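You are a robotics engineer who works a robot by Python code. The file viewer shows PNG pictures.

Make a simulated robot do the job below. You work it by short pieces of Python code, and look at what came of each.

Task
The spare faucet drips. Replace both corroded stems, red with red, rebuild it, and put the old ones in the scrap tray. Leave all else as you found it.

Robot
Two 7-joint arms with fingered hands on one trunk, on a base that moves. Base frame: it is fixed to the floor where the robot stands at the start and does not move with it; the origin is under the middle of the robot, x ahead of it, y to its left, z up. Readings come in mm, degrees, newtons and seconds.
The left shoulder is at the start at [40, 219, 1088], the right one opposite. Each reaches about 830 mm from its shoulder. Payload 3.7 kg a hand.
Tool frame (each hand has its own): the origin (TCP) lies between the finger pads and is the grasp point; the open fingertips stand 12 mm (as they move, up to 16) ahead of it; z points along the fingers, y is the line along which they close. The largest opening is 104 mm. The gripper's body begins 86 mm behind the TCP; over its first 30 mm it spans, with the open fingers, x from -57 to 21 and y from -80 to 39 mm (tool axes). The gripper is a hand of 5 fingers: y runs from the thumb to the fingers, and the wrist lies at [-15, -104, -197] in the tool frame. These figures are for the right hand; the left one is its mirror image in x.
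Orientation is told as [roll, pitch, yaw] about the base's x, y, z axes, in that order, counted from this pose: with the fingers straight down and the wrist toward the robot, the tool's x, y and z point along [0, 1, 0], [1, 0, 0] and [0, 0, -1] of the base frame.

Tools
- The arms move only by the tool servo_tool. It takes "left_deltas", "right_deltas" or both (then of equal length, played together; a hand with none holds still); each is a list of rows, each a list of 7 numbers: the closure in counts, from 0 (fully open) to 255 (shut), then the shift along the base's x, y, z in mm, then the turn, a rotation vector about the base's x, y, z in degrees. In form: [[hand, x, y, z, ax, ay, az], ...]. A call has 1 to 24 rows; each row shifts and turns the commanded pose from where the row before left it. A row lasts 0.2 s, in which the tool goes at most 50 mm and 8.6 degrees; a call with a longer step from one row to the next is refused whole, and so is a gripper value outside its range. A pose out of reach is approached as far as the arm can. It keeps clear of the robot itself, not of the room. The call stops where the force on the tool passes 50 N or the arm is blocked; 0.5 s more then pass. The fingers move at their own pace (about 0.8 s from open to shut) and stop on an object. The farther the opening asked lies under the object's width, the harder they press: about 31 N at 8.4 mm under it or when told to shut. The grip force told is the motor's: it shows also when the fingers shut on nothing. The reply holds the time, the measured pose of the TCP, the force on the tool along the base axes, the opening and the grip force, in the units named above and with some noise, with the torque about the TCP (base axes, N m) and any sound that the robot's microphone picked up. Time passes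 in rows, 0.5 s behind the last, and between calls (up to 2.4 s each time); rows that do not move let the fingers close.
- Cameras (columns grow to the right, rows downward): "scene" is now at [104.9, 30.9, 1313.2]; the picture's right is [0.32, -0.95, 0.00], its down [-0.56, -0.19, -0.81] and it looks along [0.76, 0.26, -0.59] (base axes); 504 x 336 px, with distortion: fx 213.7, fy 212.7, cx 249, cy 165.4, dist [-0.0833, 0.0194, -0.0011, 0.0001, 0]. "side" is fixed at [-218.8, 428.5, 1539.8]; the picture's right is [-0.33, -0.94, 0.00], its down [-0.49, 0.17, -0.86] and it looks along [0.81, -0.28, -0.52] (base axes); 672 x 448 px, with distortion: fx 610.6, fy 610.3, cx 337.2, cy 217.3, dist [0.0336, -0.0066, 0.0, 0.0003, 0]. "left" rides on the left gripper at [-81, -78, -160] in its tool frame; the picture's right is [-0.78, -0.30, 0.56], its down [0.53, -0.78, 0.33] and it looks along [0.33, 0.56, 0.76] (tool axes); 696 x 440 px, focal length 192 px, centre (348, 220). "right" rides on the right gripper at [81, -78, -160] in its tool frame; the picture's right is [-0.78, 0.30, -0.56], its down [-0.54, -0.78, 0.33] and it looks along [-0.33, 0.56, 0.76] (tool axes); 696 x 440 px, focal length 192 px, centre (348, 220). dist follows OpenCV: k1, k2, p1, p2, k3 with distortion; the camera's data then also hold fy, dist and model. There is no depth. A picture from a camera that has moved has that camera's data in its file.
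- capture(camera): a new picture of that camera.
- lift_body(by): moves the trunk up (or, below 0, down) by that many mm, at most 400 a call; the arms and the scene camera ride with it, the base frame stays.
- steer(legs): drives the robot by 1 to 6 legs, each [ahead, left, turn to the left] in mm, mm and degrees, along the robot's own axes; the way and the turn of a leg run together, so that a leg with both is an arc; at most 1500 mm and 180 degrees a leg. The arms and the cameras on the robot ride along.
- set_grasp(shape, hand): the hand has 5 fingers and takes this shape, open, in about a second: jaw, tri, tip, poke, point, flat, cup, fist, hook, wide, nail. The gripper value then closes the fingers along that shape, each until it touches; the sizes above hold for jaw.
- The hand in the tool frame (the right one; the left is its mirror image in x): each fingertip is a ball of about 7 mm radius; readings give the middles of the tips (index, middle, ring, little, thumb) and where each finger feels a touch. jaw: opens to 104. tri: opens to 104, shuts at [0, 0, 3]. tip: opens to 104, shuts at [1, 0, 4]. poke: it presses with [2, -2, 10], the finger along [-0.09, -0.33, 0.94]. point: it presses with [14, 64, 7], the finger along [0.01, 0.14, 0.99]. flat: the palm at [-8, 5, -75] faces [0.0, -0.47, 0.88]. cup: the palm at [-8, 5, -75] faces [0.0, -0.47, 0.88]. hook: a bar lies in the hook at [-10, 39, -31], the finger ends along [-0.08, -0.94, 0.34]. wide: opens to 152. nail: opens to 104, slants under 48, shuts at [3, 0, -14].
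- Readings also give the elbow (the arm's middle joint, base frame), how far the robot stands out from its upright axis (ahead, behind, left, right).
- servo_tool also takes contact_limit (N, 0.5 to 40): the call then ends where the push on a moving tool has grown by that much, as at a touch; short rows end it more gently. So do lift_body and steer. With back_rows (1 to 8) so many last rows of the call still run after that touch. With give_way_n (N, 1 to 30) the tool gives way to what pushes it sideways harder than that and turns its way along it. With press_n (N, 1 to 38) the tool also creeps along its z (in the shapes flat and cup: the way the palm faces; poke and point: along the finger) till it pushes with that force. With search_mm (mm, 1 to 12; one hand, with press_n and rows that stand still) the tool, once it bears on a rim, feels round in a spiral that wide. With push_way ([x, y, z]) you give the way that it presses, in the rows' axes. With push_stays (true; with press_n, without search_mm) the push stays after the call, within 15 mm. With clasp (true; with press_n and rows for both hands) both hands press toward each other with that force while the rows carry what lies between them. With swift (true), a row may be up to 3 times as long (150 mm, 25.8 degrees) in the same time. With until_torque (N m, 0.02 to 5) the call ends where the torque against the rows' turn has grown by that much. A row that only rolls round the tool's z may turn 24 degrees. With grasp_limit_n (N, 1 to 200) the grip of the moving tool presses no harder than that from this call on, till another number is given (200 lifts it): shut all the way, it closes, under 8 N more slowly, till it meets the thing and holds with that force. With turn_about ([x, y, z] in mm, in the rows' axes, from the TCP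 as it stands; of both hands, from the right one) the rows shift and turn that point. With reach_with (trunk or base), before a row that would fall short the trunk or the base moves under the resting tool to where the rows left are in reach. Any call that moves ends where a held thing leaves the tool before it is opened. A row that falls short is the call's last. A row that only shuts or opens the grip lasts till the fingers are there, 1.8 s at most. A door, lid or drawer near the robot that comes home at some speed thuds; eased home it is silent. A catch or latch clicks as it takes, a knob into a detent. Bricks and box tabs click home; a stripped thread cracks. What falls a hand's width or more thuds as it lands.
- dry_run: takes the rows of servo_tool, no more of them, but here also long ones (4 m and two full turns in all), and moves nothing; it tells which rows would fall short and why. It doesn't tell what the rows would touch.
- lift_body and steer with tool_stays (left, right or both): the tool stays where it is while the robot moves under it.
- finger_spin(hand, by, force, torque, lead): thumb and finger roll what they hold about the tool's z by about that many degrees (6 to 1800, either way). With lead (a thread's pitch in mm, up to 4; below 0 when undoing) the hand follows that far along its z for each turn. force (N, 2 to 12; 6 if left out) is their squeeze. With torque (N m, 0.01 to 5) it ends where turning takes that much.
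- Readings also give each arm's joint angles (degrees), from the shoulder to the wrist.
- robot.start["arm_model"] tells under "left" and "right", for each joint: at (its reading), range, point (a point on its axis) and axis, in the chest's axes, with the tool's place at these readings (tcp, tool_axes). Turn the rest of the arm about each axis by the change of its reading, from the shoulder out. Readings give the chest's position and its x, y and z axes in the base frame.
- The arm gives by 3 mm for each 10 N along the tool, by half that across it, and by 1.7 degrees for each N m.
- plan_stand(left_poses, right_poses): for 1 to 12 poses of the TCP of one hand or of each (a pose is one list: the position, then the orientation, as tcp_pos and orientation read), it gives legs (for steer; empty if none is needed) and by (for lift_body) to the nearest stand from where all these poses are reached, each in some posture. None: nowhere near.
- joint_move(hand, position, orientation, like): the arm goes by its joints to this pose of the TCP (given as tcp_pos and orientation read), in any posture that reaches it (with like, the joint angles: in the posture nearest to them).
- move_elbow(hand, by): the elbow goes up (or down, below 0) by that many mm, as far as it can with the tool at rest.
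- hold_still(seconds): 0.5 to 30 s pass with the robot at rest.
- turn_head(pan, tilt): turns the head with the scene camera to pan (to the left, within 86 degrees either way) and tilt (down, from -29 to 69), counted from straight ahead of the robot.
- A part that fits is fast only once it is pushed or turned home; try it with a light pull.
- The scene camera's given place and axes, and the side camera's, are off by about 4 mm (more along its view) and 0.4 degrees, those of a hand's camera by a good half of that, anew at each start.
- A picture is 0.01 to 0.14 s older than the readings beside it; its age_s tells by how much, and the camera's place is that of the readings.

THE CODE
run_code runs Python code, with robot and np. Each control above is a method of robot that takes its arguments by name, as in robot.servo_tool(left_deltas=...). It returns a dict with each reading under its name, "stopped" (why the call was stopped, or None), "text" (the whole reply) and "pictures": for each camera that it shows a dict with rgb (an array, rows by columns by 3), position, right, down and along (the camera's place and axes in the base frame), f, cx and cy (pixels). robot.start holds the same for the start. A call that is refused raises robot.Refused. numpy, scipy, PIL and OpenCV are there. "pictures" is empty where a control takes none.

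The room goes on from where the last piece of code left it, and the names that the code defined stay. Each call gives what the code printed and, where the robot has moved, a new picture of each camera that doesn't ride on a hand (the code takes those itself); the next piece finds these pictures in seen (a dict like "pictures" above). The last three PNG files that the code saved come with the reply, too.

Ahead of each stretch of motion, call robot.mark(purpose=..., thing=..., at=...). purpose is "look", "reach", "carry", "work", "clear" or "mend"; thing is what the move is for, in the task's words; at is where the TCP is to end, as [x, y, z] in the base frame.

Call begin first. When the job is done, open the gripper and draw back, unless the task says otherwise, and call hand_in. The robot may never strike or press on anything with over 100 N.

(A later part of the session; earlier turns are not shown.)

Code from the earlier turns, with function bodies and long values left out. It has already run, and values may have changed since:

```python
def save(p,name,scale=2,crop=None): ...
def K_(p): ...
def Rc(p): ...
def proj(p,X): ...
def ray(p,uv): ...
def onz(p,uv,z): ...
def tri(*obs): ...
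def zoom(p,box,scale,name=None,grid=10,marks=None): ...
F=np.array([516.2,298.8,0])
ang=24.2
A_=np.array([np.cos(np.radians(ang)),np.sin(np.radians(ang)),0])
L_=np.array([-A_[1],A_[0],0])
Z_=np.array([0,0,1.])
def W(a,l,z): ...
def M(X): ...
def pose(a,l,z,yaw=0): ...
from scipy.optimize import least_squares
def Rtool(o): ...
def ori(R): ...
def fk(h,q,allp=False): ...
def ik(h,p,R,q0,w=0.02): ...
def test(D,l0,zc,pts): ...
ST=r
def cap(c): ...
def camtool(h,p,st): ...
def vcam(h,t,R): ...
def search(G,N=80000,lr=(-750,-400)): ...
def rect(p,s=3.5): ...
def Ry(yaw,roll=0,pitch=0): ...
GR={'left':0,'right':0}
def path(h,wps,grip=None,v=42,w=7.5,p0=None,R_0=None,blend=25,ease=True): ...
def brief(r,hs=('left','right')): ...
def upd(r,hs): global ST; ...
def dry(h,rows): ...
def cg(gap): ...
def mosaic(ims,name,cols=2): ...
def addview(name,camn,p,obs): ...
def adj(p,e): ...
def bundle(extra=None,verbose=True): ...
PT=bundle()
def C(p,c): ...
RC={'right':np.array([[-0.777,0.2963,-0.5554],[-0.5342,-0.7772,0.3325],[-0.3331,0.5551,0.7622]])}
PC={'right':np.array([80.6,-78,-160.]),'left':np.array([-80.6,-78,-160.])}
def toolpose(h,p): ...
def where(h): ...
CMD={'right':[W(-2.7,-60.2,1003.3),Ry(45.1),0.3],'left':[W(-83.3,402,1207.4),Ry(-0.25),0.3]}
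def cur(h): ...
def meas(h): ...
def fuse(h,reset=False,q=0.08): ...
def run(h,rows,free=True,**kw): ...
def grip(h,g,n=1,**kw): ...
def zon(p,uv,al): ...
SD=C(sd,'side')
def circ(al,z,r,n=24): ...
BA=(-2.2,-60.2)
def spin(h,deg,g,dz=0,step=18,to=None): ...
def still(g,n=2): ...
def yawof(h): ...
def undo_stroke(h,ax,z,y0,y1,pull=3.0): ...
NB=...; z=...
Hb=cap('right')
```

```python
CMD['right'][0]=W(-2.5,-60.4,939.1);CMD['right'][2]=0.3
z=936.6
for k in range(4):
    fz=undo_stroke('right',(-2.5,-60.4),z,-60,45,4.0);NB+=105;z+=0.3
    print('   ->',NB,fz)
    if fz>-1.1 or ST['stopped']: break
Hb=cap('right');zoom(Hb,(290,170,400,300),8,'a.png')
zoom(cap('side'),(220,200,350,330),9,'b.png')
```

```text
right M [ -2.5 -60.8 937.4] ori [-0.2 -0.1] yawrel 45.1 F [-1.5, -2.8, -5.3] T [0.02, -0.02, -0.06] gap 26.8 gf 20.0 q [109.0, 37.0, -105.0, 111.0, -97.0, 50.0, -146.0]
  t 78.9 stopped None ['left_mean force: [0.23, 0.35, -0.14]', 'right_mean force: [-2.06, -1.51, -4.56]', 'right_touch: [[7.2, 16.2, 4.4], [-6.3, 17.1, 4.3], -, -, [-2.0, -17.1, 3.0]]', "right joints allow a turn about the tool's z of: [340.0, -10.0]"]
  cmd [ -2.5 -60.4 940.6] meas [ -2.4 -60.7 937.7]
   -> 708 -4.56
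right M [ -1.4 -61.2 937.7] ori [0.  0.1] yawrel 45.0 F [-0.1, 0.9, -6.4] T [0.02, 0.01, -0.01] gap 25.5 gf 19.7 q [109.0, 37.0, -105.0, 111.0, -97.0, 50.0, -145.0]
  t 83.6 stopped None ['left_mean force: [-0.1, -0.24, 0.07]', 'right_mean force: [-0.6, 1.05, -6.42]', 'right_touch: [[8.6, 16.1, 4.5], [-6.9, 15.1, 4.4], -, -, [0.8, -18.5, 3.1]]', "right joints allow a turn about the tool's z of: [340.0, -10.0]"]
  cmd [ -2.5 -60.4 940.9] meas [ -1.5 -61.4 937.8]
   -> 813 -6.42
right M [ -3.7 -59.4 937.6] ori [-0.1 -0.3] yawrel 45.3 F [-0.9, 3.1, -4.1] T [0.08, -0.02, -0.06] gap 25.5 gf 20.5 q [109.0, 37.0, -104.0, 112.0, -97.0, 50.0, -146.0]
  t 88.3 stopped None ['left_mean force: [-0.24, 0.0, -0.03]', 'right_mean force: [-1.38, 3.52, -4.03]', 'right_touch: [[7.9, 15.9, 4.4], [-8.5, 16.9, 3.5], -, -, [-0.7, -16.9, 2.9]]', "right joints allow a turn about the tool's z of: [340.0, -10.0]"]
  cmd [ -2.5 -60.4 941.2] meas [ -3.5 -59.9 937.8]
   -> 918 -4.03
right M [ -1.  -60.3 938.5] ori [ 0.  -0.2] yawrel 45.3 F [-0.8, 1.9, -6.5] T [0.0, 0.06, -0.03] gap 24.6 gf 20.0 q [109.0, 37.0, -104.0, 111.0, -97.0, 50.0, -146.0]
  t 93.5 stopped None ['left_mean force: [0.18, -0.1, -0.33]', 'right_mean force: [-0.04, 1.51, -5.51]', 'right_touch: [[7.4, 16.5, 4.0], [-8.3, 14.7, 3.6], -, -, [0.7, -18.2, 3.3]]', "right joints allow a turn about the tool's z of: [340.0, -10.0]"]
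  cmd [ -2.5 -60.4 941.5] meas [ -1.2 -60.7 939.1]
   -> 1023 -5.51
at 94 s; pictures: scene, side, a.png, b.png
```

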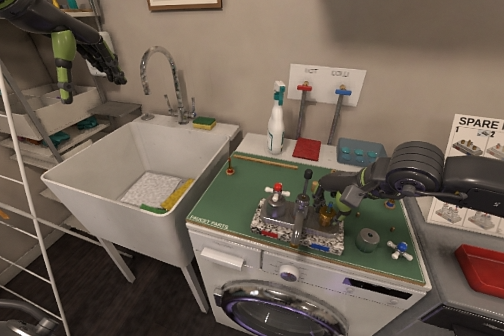

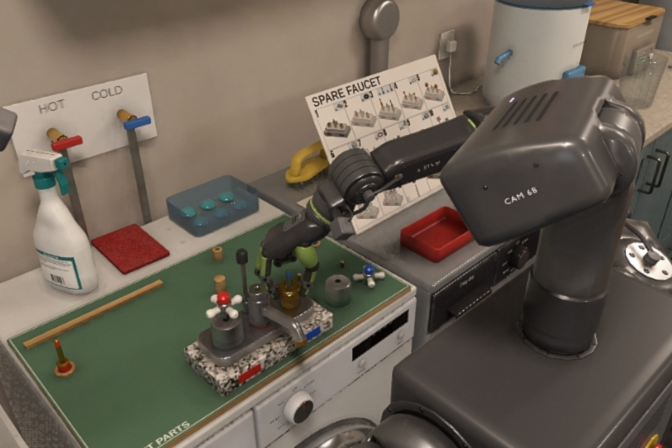

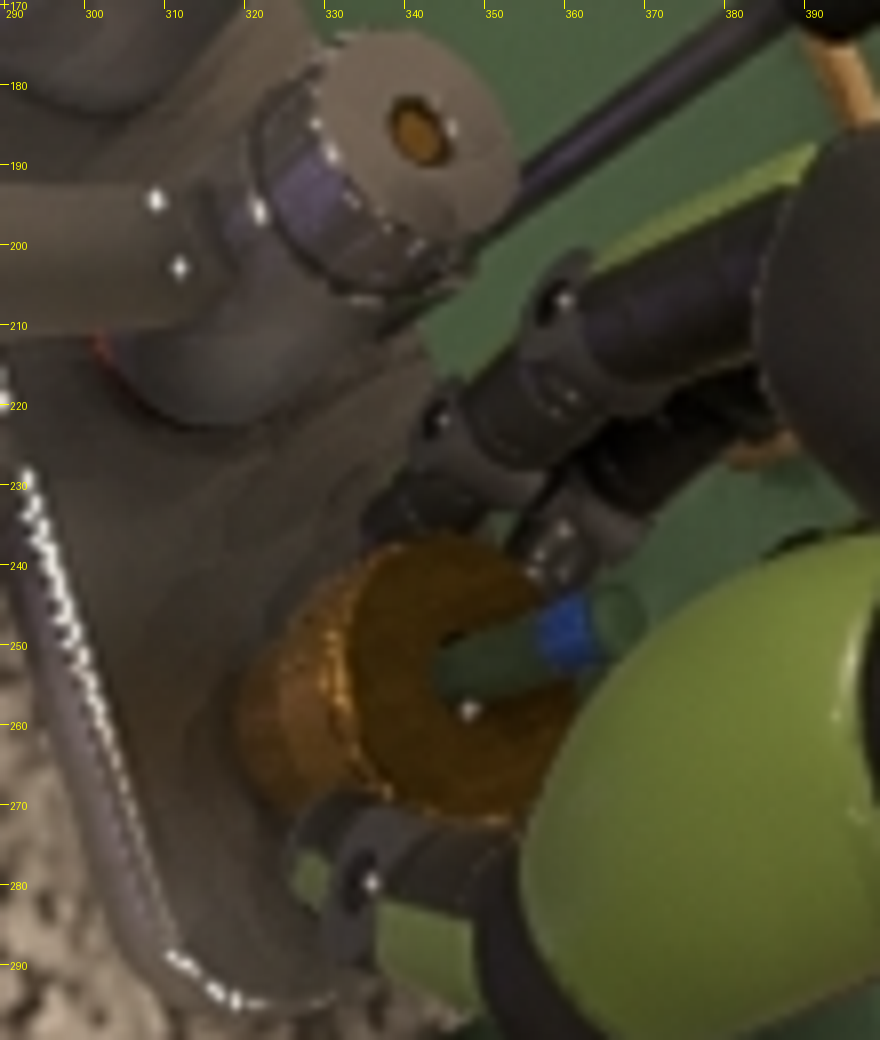

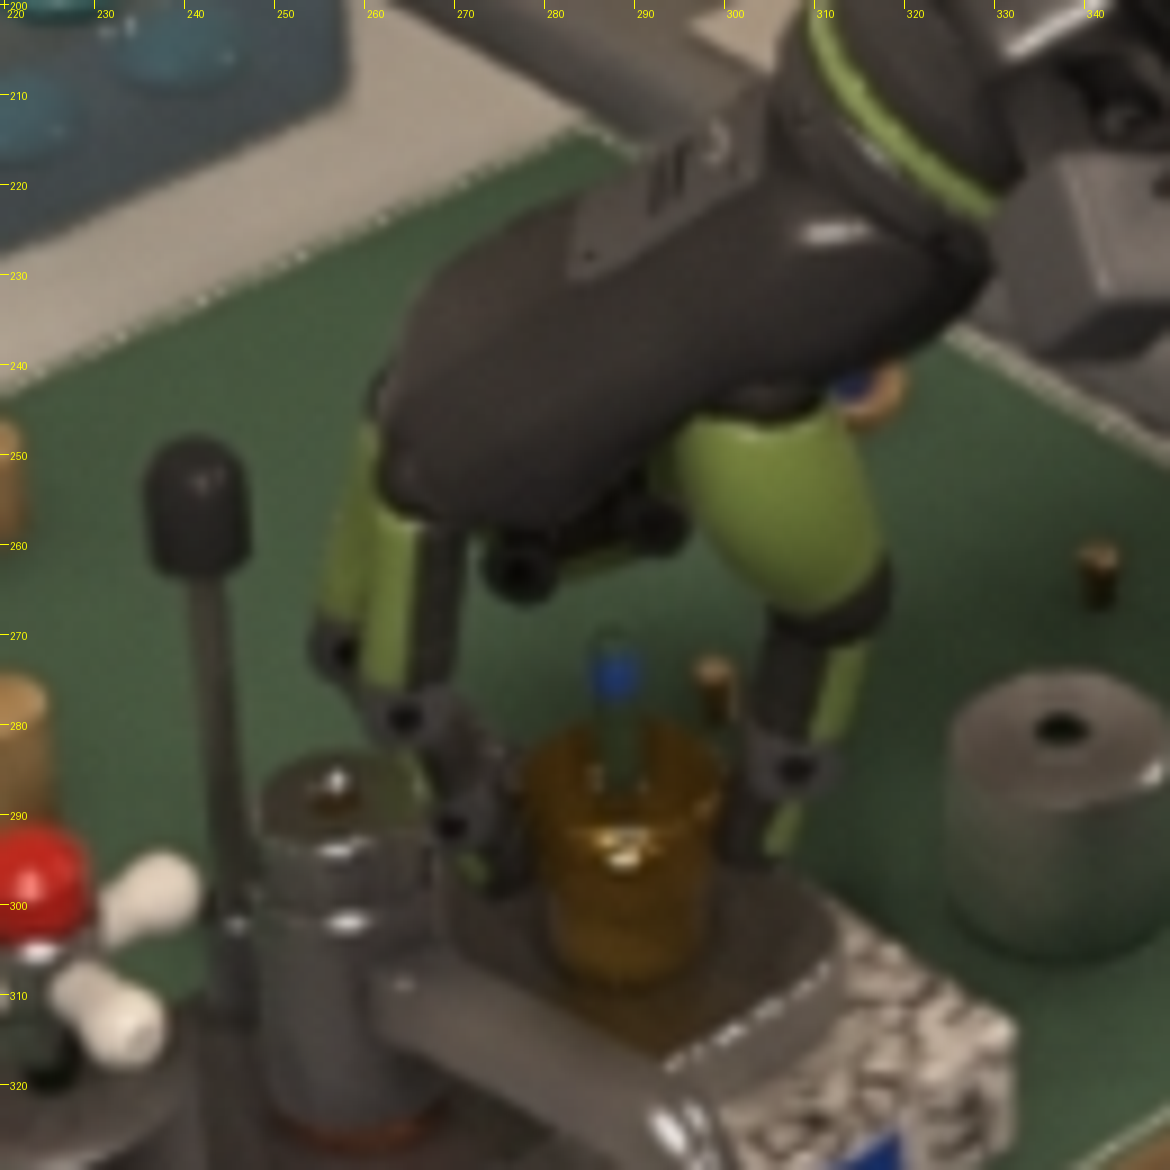

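```python
for k in range(4):
    fz=undo_stroke('right',(-2.5,-60.4),z,-60,45,4.0);NB+=105;z+=0.3
    print('   ->',NB,fz)
    if fz>-1.1 or ST['stopped']: break
Hb=cap('right');zoom(Hb,(290,170,400,300),8,'a.png')
zoom(cap('side'),(220,200,350,330),9,'b.png')
```

```text
right M [ -1.3 -61.1 942. ] ori [0.2 0.2] yawrel 45.1 F [0.3, -0.8, 0.4] T [0.01, -0.02, -0.02] gap 26.9 gf 14.1 q [109.0, 37.0, -103.0, 111.0, -96.0, 51.0, -146.0]
  t 98.2 stopped None ['left_mean force: [-0.33, 0.33, -0.35]', 'right_mean force: [-0.32, -0.17, -0.45]', 'right_touch: [[6.4, 16.0, 3.7], [-8.3, 16.0, 3.5], -, -, [-1.0, -18.3, 3.6]]', "right joints allow a turn about the tool's z of: [340.0, -10.0]"]
  cmd [ -2.5 -60.4 941.8] meas [ -1.2 -60.9 942.4]
   -> 1128 -0.45
at 98 s; pictures: scene, side, a.png, b.png
```

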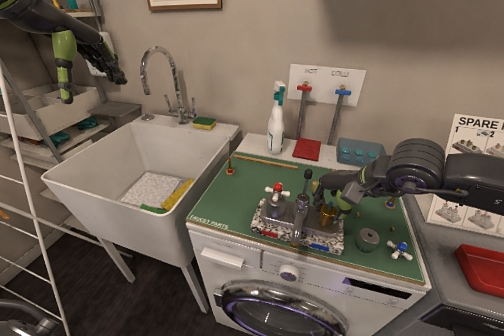

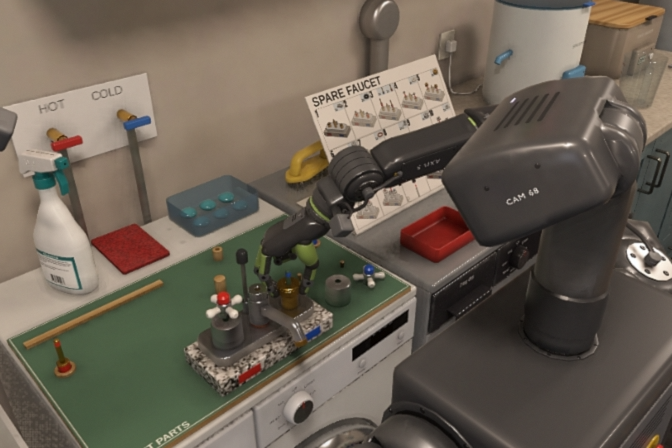

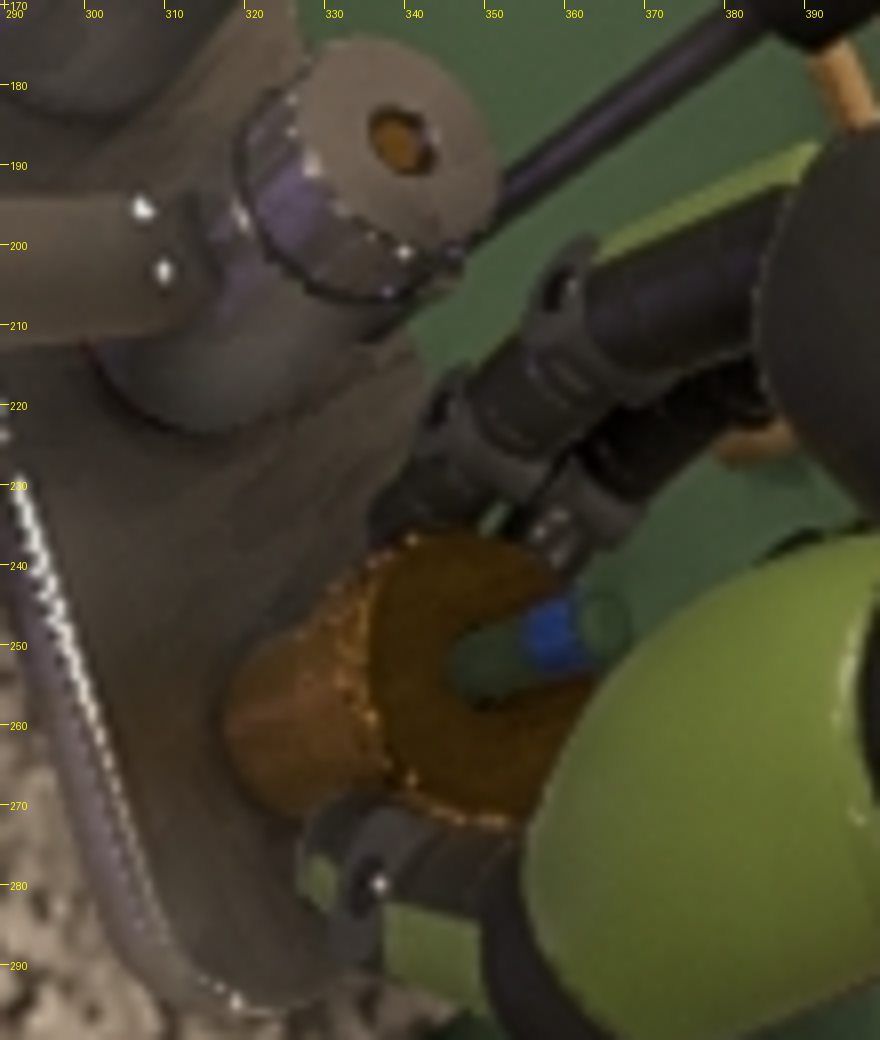

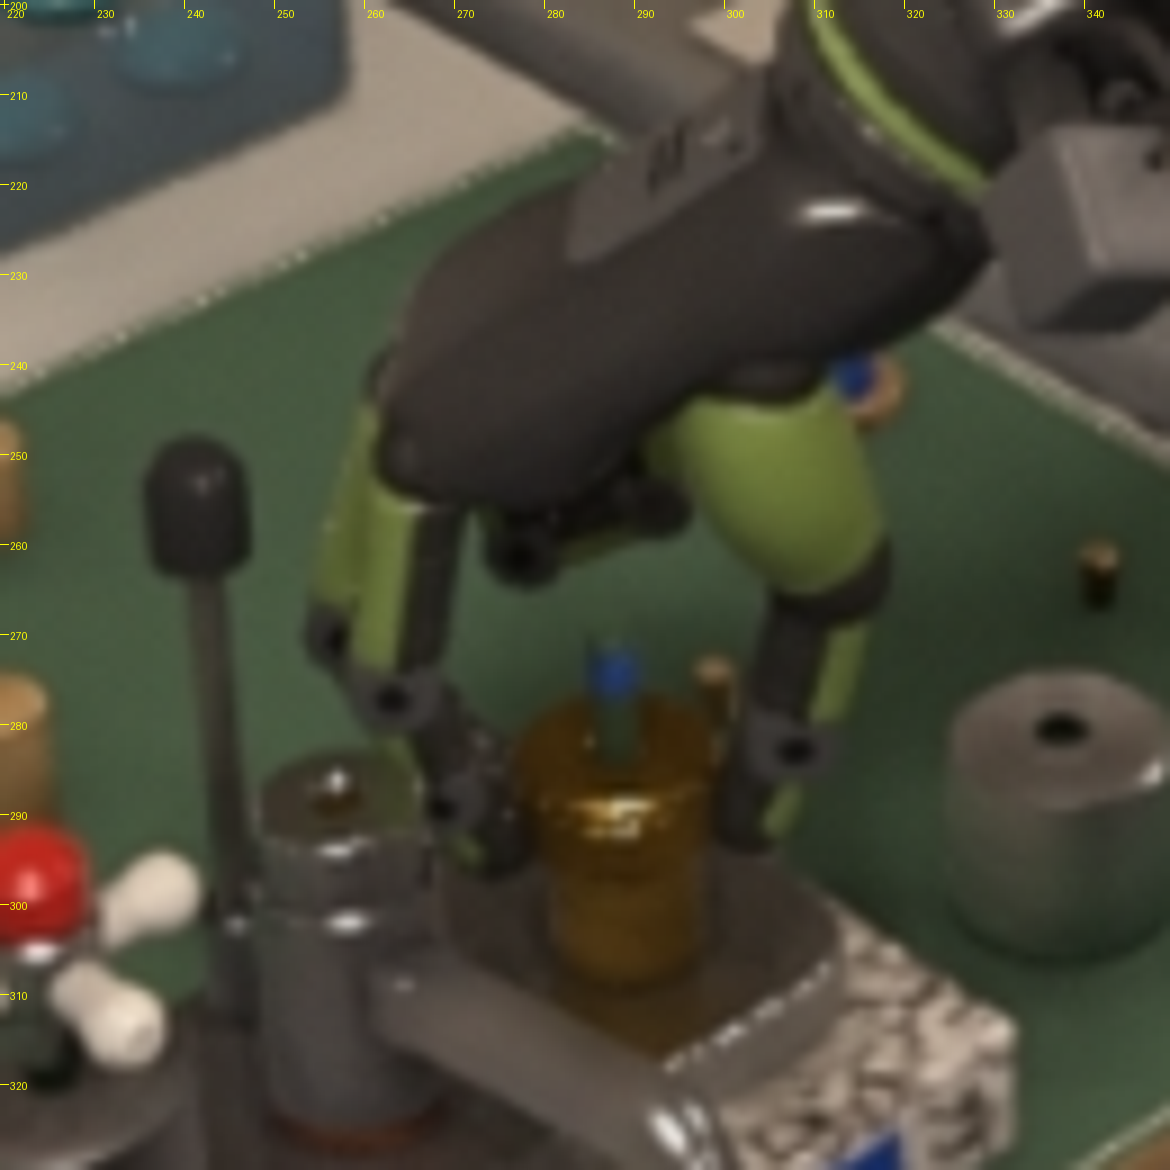

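```python
BN=(140,-150)
robot.mark(purpose='carry',thing='blue packing nut',at=W(*BN,872).tolist())
r=run('right',path('right',[(W(-2.5,-60.4,993),None)],v=14),grasp_limit_n=10)
Hn=cap('right');zoom(Hn,(280,190,400,310),9,'a.png')
zoom(cap('side'),(250,220,330,320),12,'b.png')
```

```text
right M [ -2.4 -58.6 992.5] ori [0.2 0.1] yawrel 44.8 F [-0.2, 0.6, 0.4] T [0.0, -0.01, 0.01] gap 27.9 gf 7.4 q [114.0, 37.0, -100.0, 108.0, -88.0, 55.0, -150.0]
  t 99.7 stopped None ['right_touch: [[7.2, 16.0, 4.1], [-7.6, 16.2, 4.8], -, -, [-0.7, -18.0, 3.1]]', "right joints allow a turn about the tool's z of: [350.0, -10.0]"]
  est [ -2.2 -59.9 992.7] [0.13 0.04] 44.92 innov [ 0.8  1.1 -0.7] [ 0.   0.1 -0.2]
at 100 s; pictures: scene, side, a.png, b.png
```

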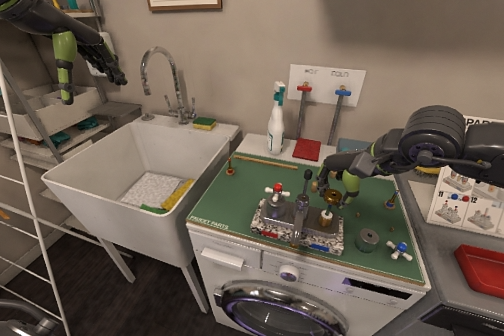

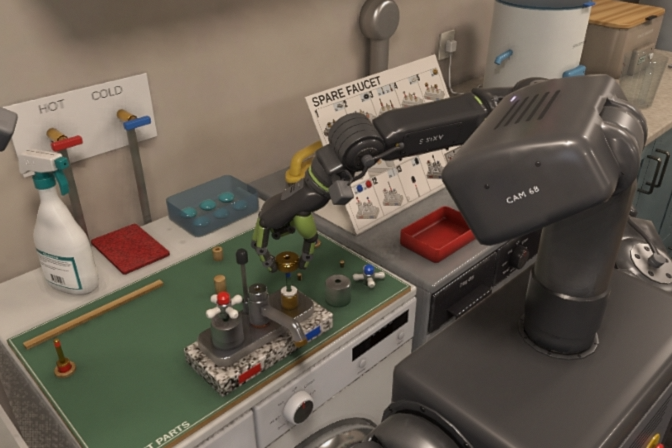

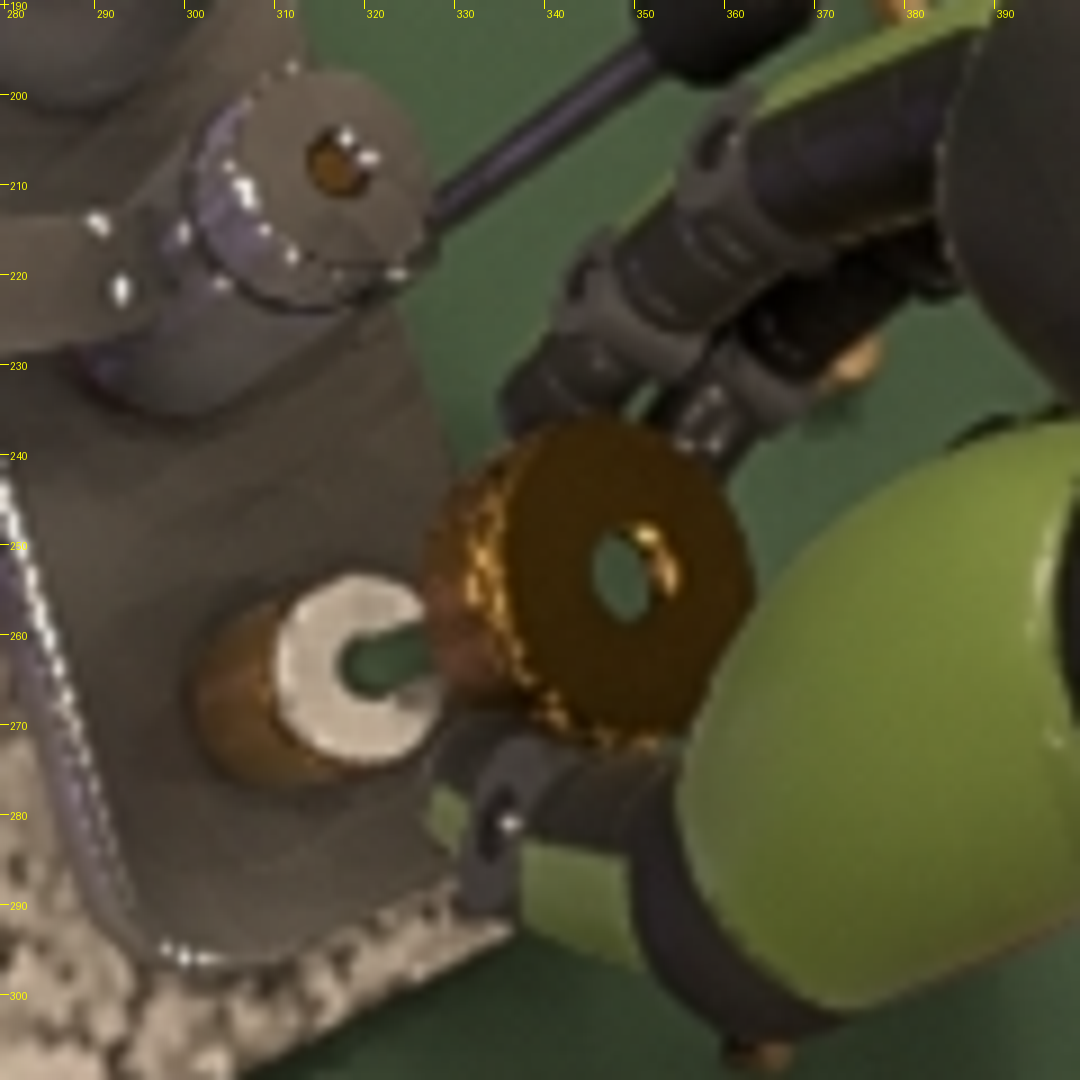

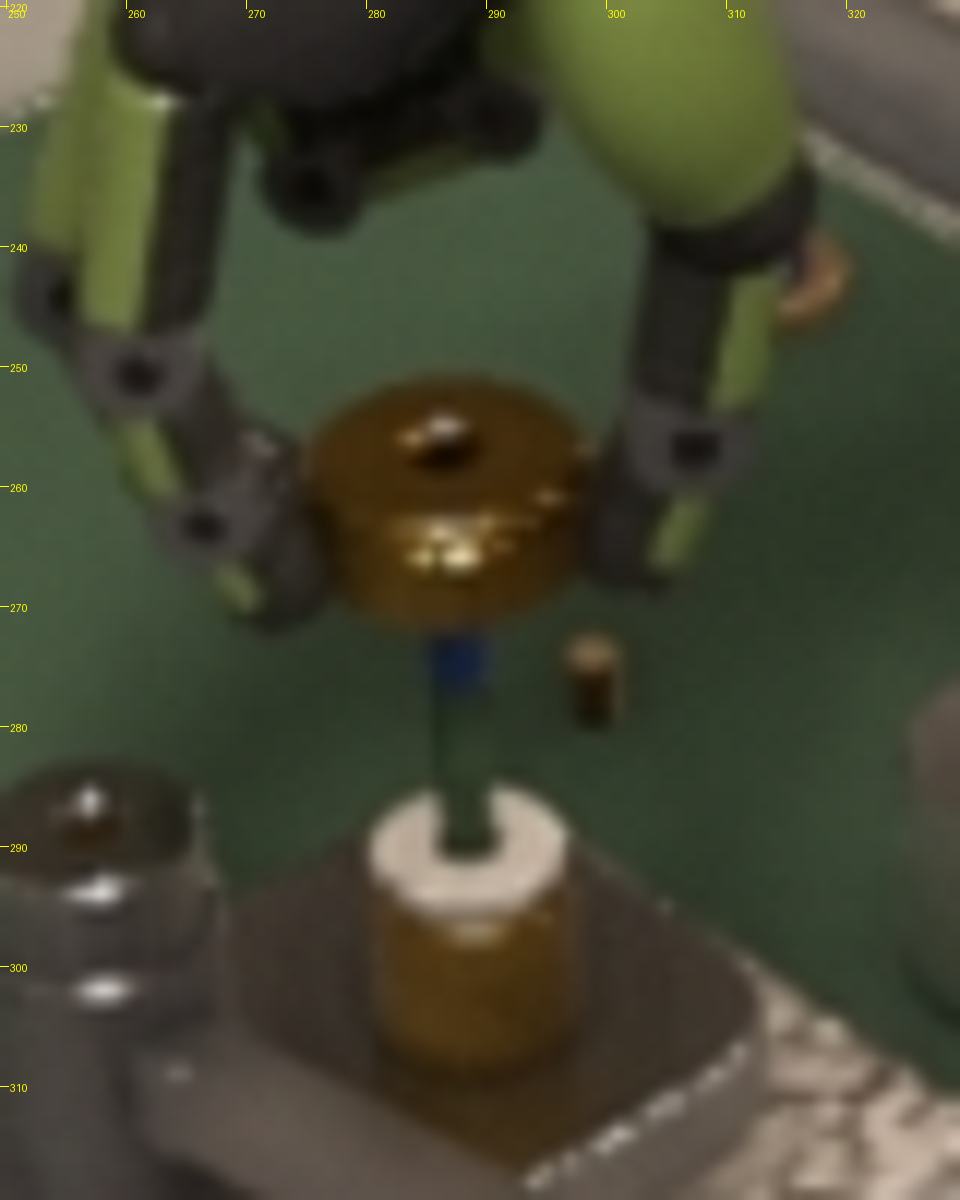

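```python
BN=(70,-197)
robot.mark(purpose='carry',thing='blue packing nut',at=W(*BN,871).tolist())
r=run('right',path('right',[(W(15,-105,990),Ry(40)),(W(60,-180,950),Ry(30)),(W(*BN,905),Ry(28)),(W(*BN,877),Ry(28))],v=36))
r=run('right',[[255,0,0,-1,0,0,0]]*9,contact_limit=2.5)
Hn2=cap('right');save(Hn2,'r.png',2)
u,v=proj(Hn2,W(*BA,935))[0];u=int(u);v=int(v)
zoom(Hn2,(u-50,max(v-60,0),u+50,v+50),10,'a.png')
zoom(cap('side'),(260,220,370,320),10,'b.png')
```

```text
right M [  70.1 -198.9  878.3] ori [-0.4  0.1] yawrel 28.3 F [0.4, -0.7, -0.4] T [0.01, -0.01, -0.01] gap 27.8 gf 7.0 q [102.0, 50.0, -109.0, 102.0, -102.0, 46.0, -150.0]
  t 102.4 stopped None ['right_touch: [[7.1, 16.2, 3.8], [-7.2, 16.2, 5.2], -, -, [0.2, -18.1, 3.1]]', "right joints allow a turn about the tool's z of: [330.0, -10.0]"]
  est [  70.  -197.6  877.6] [-0.15  0.02] 28.13 innov [ 0.1 -1.6  1.6] [-0.3 -0.3  0.3]
right M [  71.  -197.7  874.4] ori [-0.4  0.1] yawrel 28.3 F [0.4, -1.1, 1.1] T [-0.02, -0.07, 0.01] gap 27.5 gf 8.6 q [102.0, 49.0, -109.0, 102.0, -103.0, 46.0, -149.0]
  t 104.2 stopped stopped in row 6 (right hand): the force on the tool changed by as much as was asked; the commanded pose now lies on the row's line, as far along as the tool got ['right_touch: [[7.7, 16.1, 3.9], [-6.7, 17.7, 6.0], -, -, [-0.1, -17.6, 2.6]]', "right joints allow a turn about the tool's z of: [330.0, -10.0]", "stopped in row 6 (right hand): the force on the tool changed by as much as was asked; the commanded pose now lies on the row's line, as far along as the tool got"]
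  est [  70.8 -197.6  874.6] [-0.45  0.06] 28.3 innov [0.7 0.  6. ] [-0.2 -0.2  0.2]
at 104 s; pictures: scene, side, r.png, a.png, b.png
```

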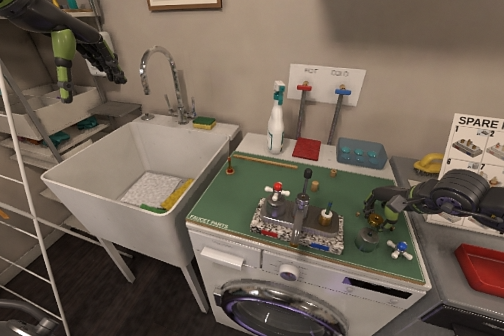

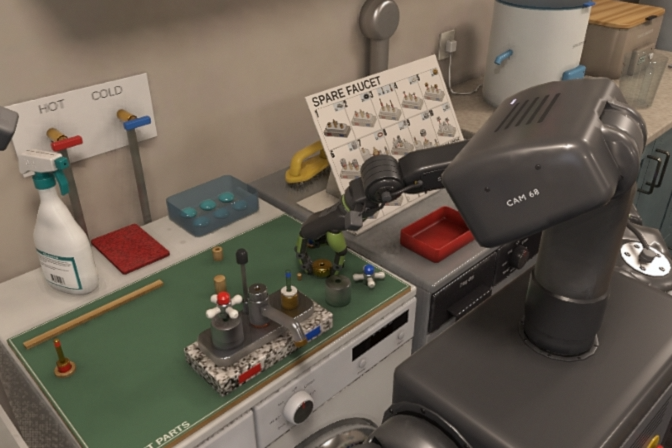

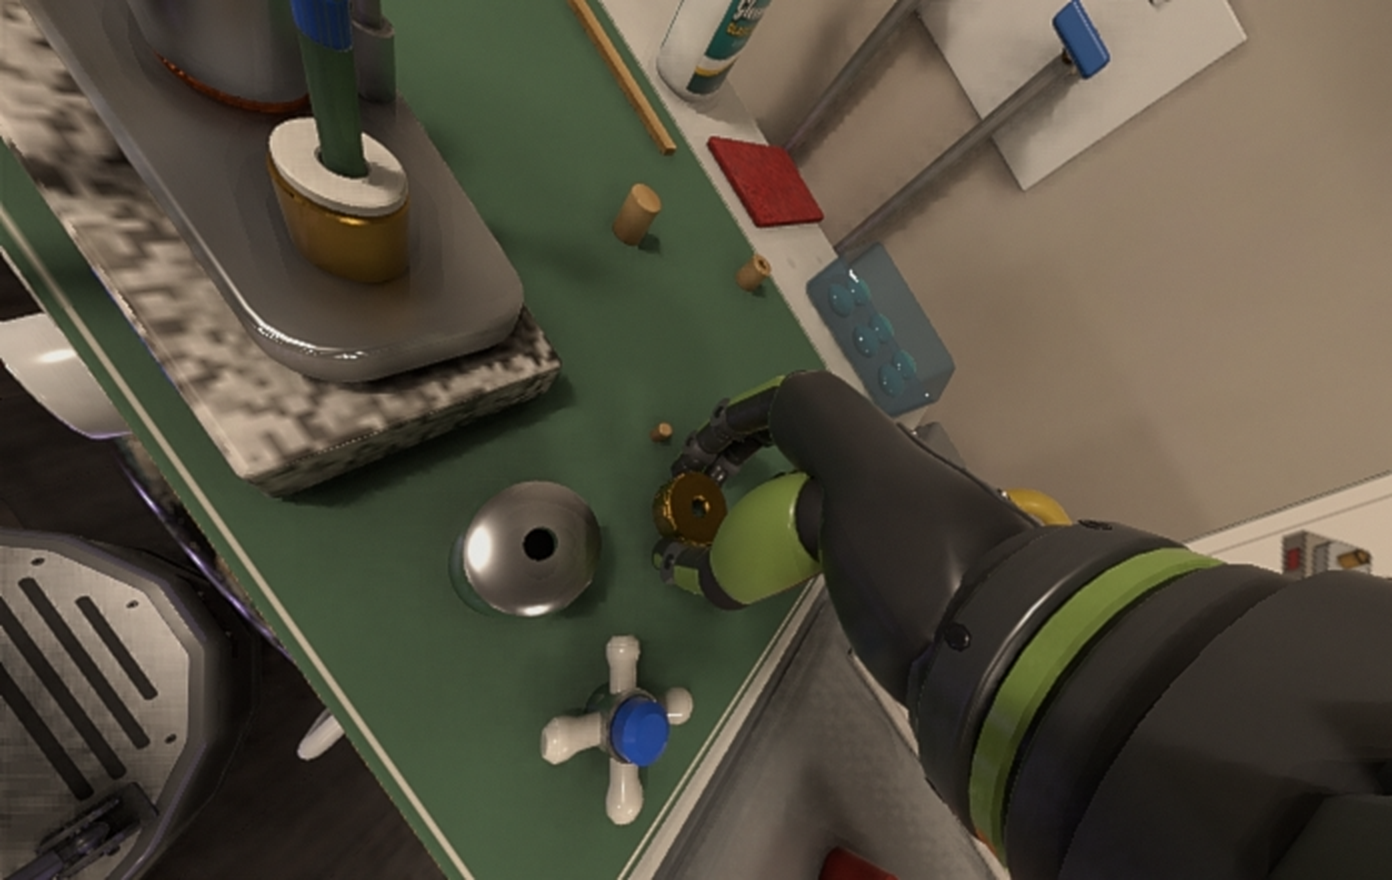

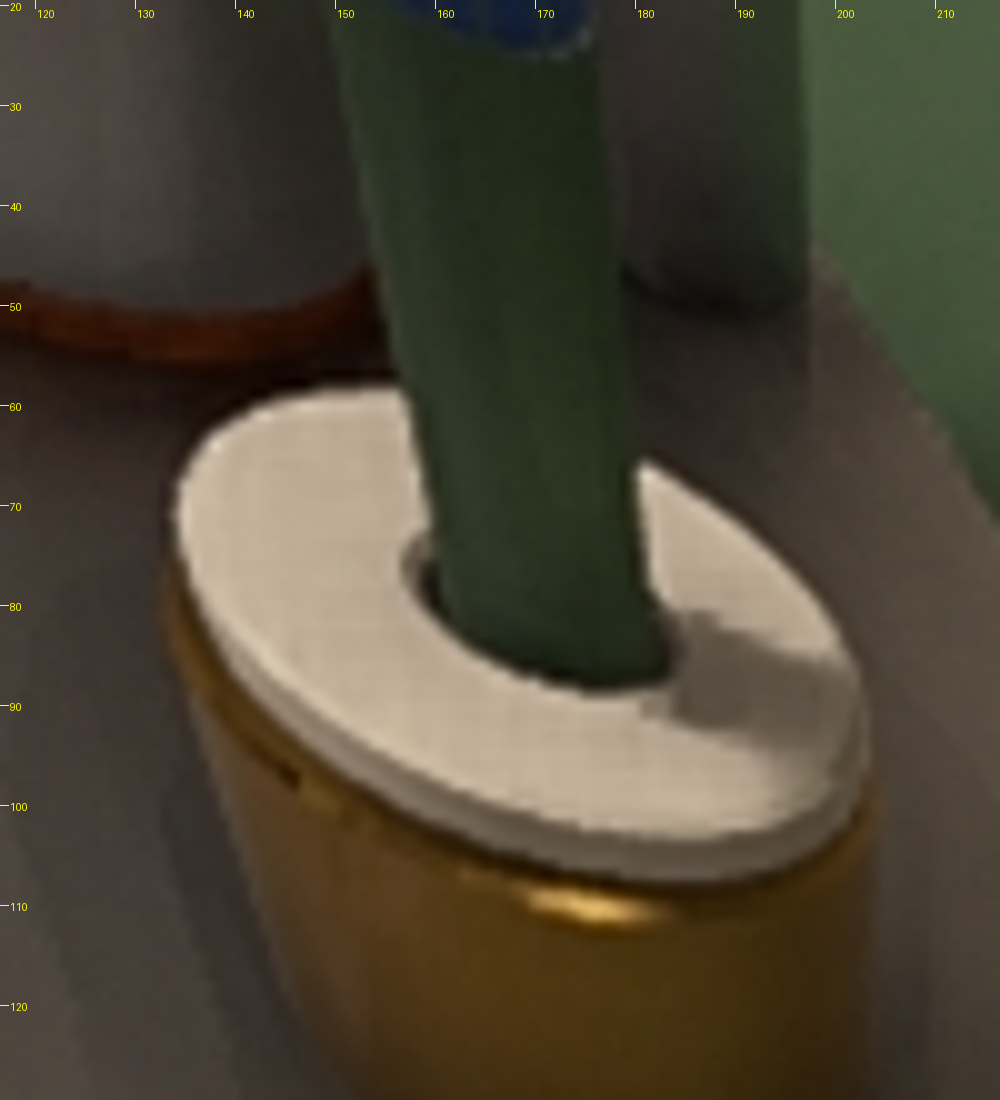

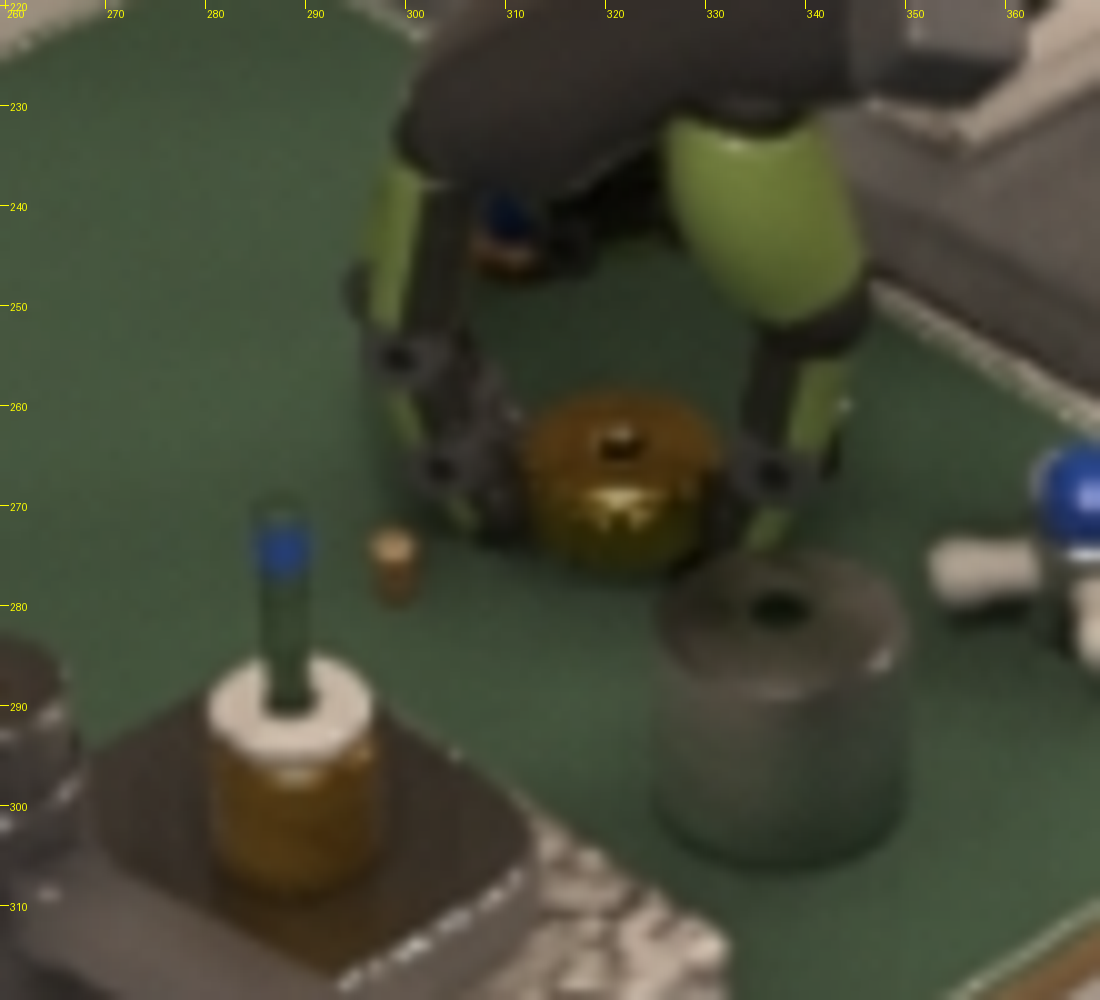

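```python
NUT={'b':dict(place=cur('right'))}
robot.mark(purpose='clear',thing='blue packing nut',at=W(*BN,905).tolist())
r=run('right',[[cg(33),0,0,0,0,0,0],[cg(40),0,0,0,0,0,0],[cg(42),0,0,6,0,0,0],[cg(42),0,0,14,0,0,0],[cg(42),0,0,14,0,0,0]])
def fitcirc(obs,z0,fixz=False):
    def f(x):
        z=z0 if fixz else x[3]
        return np.concatenate([[np.linalg.norm(M0(onz(p,uv,z))[:2]-x[:2])-x[2] for uv in pts] for p,pts in obs])
    P=np.array([M0(onz(obs[0][0],uv,z0))[:2] for uv in obs[0][1]]);c=P.mean(0)
    s=least_squares(f,[*c,np.linalg.norm(P-c,axis=1).mean()]+([] if fixz else [z0]))
    return s.x.round(2),np.abs(s.fun).max().round(2)
def M0(X): d=np.array(X,float)-F; return np.array([d@A_,d@L_,d[2]])
hn=C(Hn2,'right')
top=[(134,70),(140,61),(152,58),(181,65.5),(193,74),(201,84),(202,93),(196,100.5),(183,103.2),(170,102),(155,97.5),(143,88),(136,78)]
for z0 in (934,936): print(fitcirc([(hn,top)],z0,True))
print(fitcirc([(hn,top),(SD,[(280.3,290.3),(296.6,289.7),(284,285.6),(293,285.3)]),(C(Hn,'right'),[(310.2,263),(319,253.2),(320,274.3),(313,256),(313,270.5)])],936))
c=np.array(fitcirc([(hn,top)],936,True)[0])
for uv in [(183,107.7),(170,106.3),(155,101.3)]:
    print([ (z0,round(np.linalg.norm(M0(onz(hn,uv,z0))[:2]-c[:2]),2)) for z0 in (935,934,933,932)])
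mk=np.vstack([circ(c,936,c[2]),circ(c,933.5,c[2]),circ(c,932.5,13.2),circ(c,936,5,12),circ(c,909,13.2)])
zoom(hn,(120,40,220,150),10,'a.png',marks=mk)
Hn3=cap('right');save(Hn3,'r.png',2)
```

```text
right M [  70.5 -199.1  907. ] ori [-0.4  0.1] yawrel 28.3 F [-0.1, 0.2, -0.4] T [0.01, -0.01, -0.01] gap 40.6 gf 0.0 q [105.0, 50.0, -107.0, 102.0, -99.0, 50.0, -151.0]
  t 106.4 stopped None ["right joints allow a turn about the tool's z of: [190.0, -10.0]"]
  est [  70.7 -198.4  908. ] [-0.44  0.08] 28.32 innov [-0.1 -1.5 -1.1] [-0.  0.  0.]
(array([ -1.71, -59.45,  12.92]), np.float64(0.93))
(array([ -2.45, -61.5 ,  12.66]), np.float64(0.92))
(array([ -1.68, -60.32,  12.92, 935.12]), np.float64(1.3))
[(935, np.float64(14.18)), (934, np.float64(13.27)), (933, np.float64(12.37)), (932, np.float64(11.47))]
[(935, np.float64(14.55)), (934, np.float64(13.62)), (933, np.float64(12.7)), (932, np.float64(11.78))]
[(935, np.float64(14.77)), (934, np.float64(13.97)), (933, np.float64(13.18)), (932, np.float64(12.42))]
at 106 s; pictures: scene, side, a.png, r.png
```

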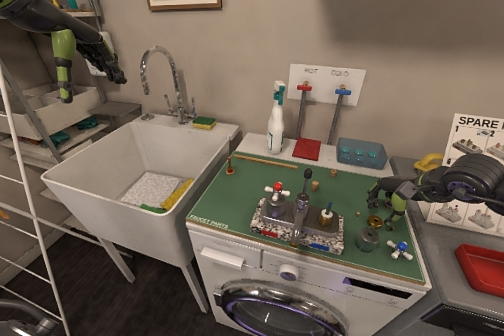

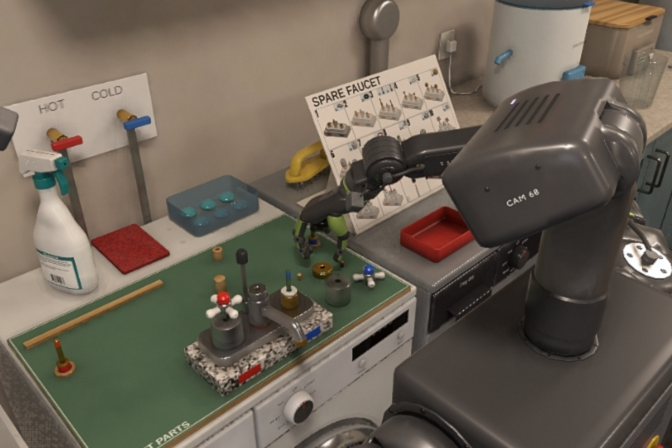

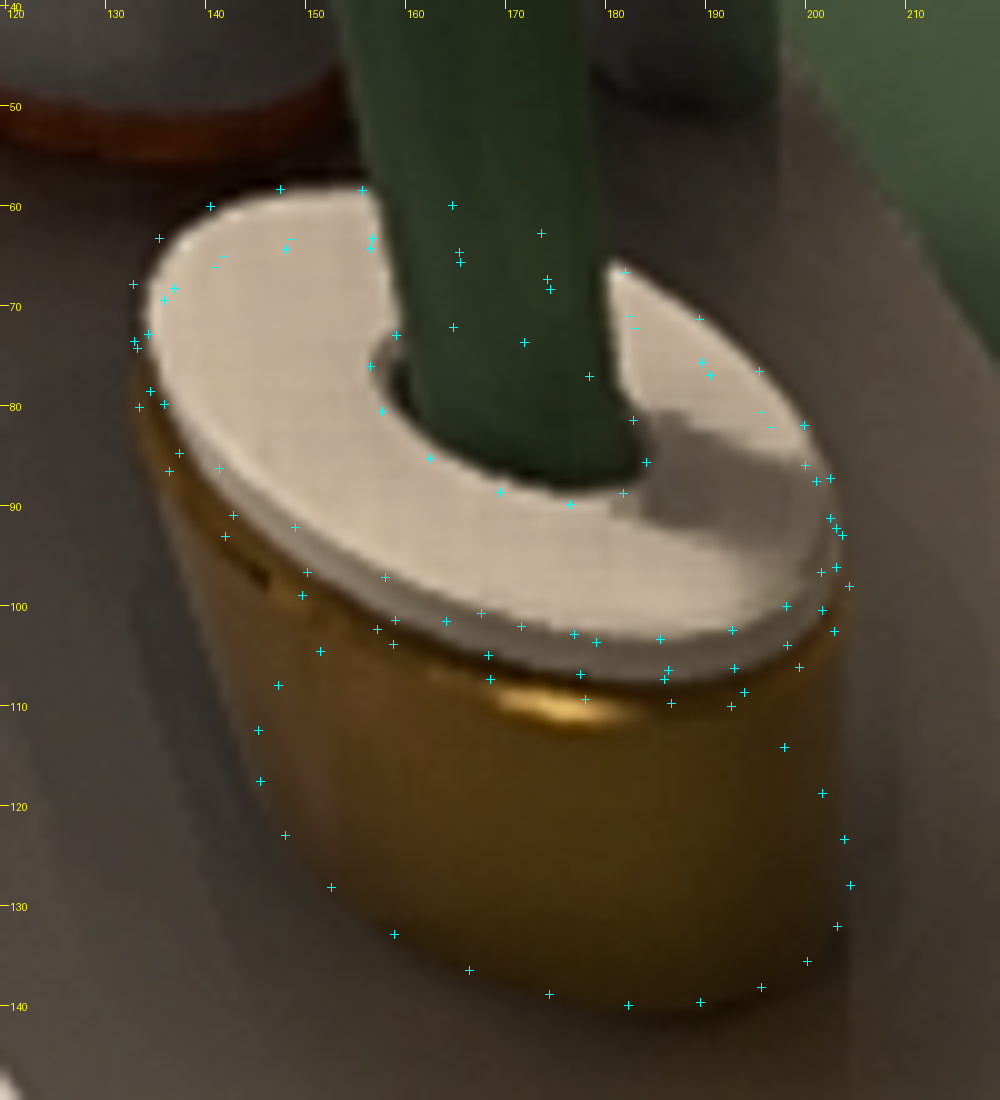

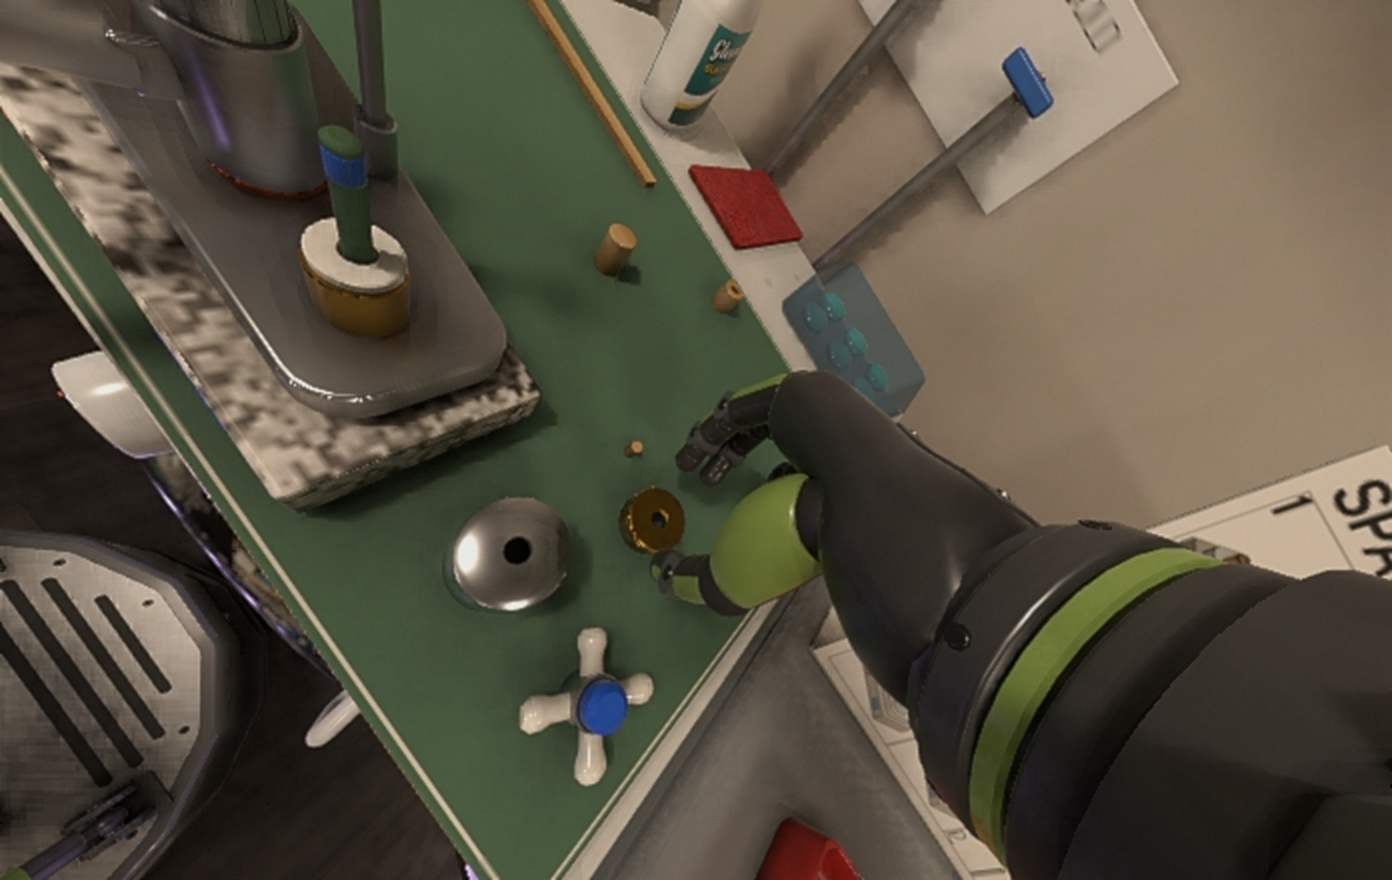

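```python
def ballmarks(p,c,r=7,n=16):
    v=c-np.array(p['position']);v/=np.linalg.norm(v);e1=np.cross(v,Z_);e1/=np.linalg.norm(e1);e2=np.cross(v,e1)
    return np.array([c+r*(np.cos(t)*e1+np.sin(t)*e2) for t in np.linspace(0,2*np.pi,n,endpoint=False)])
for tip in ([8.9,20.6,4.0],[0,-22.4,3.2]):
    c=W(-2.2,-59.9,992.7)+Ry(45)@np.array(tip);uv=proj(SD,ballmarks(SD,c));print(uv.mean(0),uv[:,1].max())
def tipsW(h):
    t,R=cur(h);return t+np.array(ST[h+'_fingertips'])@R.T
print(ST['right_fingertips'])
def avgcap(c,n=4):
    ps=[cap(c) for i in range(n)];p=dict(ps[0]);p['rgb']=np.mean([q['rgb'] for q in ps],0).round().astype(np.uint8);return p
s=C(avgcap('side'),'side');T=tipsW('right')
zoom(s,(290,225,360,285),16,'a.png',marks=np.vstack([ballmarks(s,T[i]) for i in (0,1,4)]))
def handcam(h,p=None):
    t,R=cur(h);q=vcam2(h,t,R);q['rgb']=(p or cap(h))['rgb'];return C(q,h)
def vcam2(h,t,R):
    Q=RC[h]@R.T;return dict(position=t+R@PC[h],right=Q[0],down=Q[1],along=Q[2],f=191.7,cx=348.,cy=220.)
hc=handcam('right')
zoom(hc,(300,205,380,305),12,'b.png',marks=np.vstack([ballmarks(hc,T[i]) for i in (0,1,4)]+[PT['s2'][None]]))
```

```text
[273.21899008 266.01850255] 270.57103787878424
[301.54954477 262.59766036] 267.12611398884104
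[[9.6, 27.8, 4.0], [-9.2, 28.1, 4.2], [-25.3, -7.1, -55.7], [-37.3, -8.0, -62.0], [0.4, -29.1, 3.1]]
at 106 s; pictures: a.png, b.png
```

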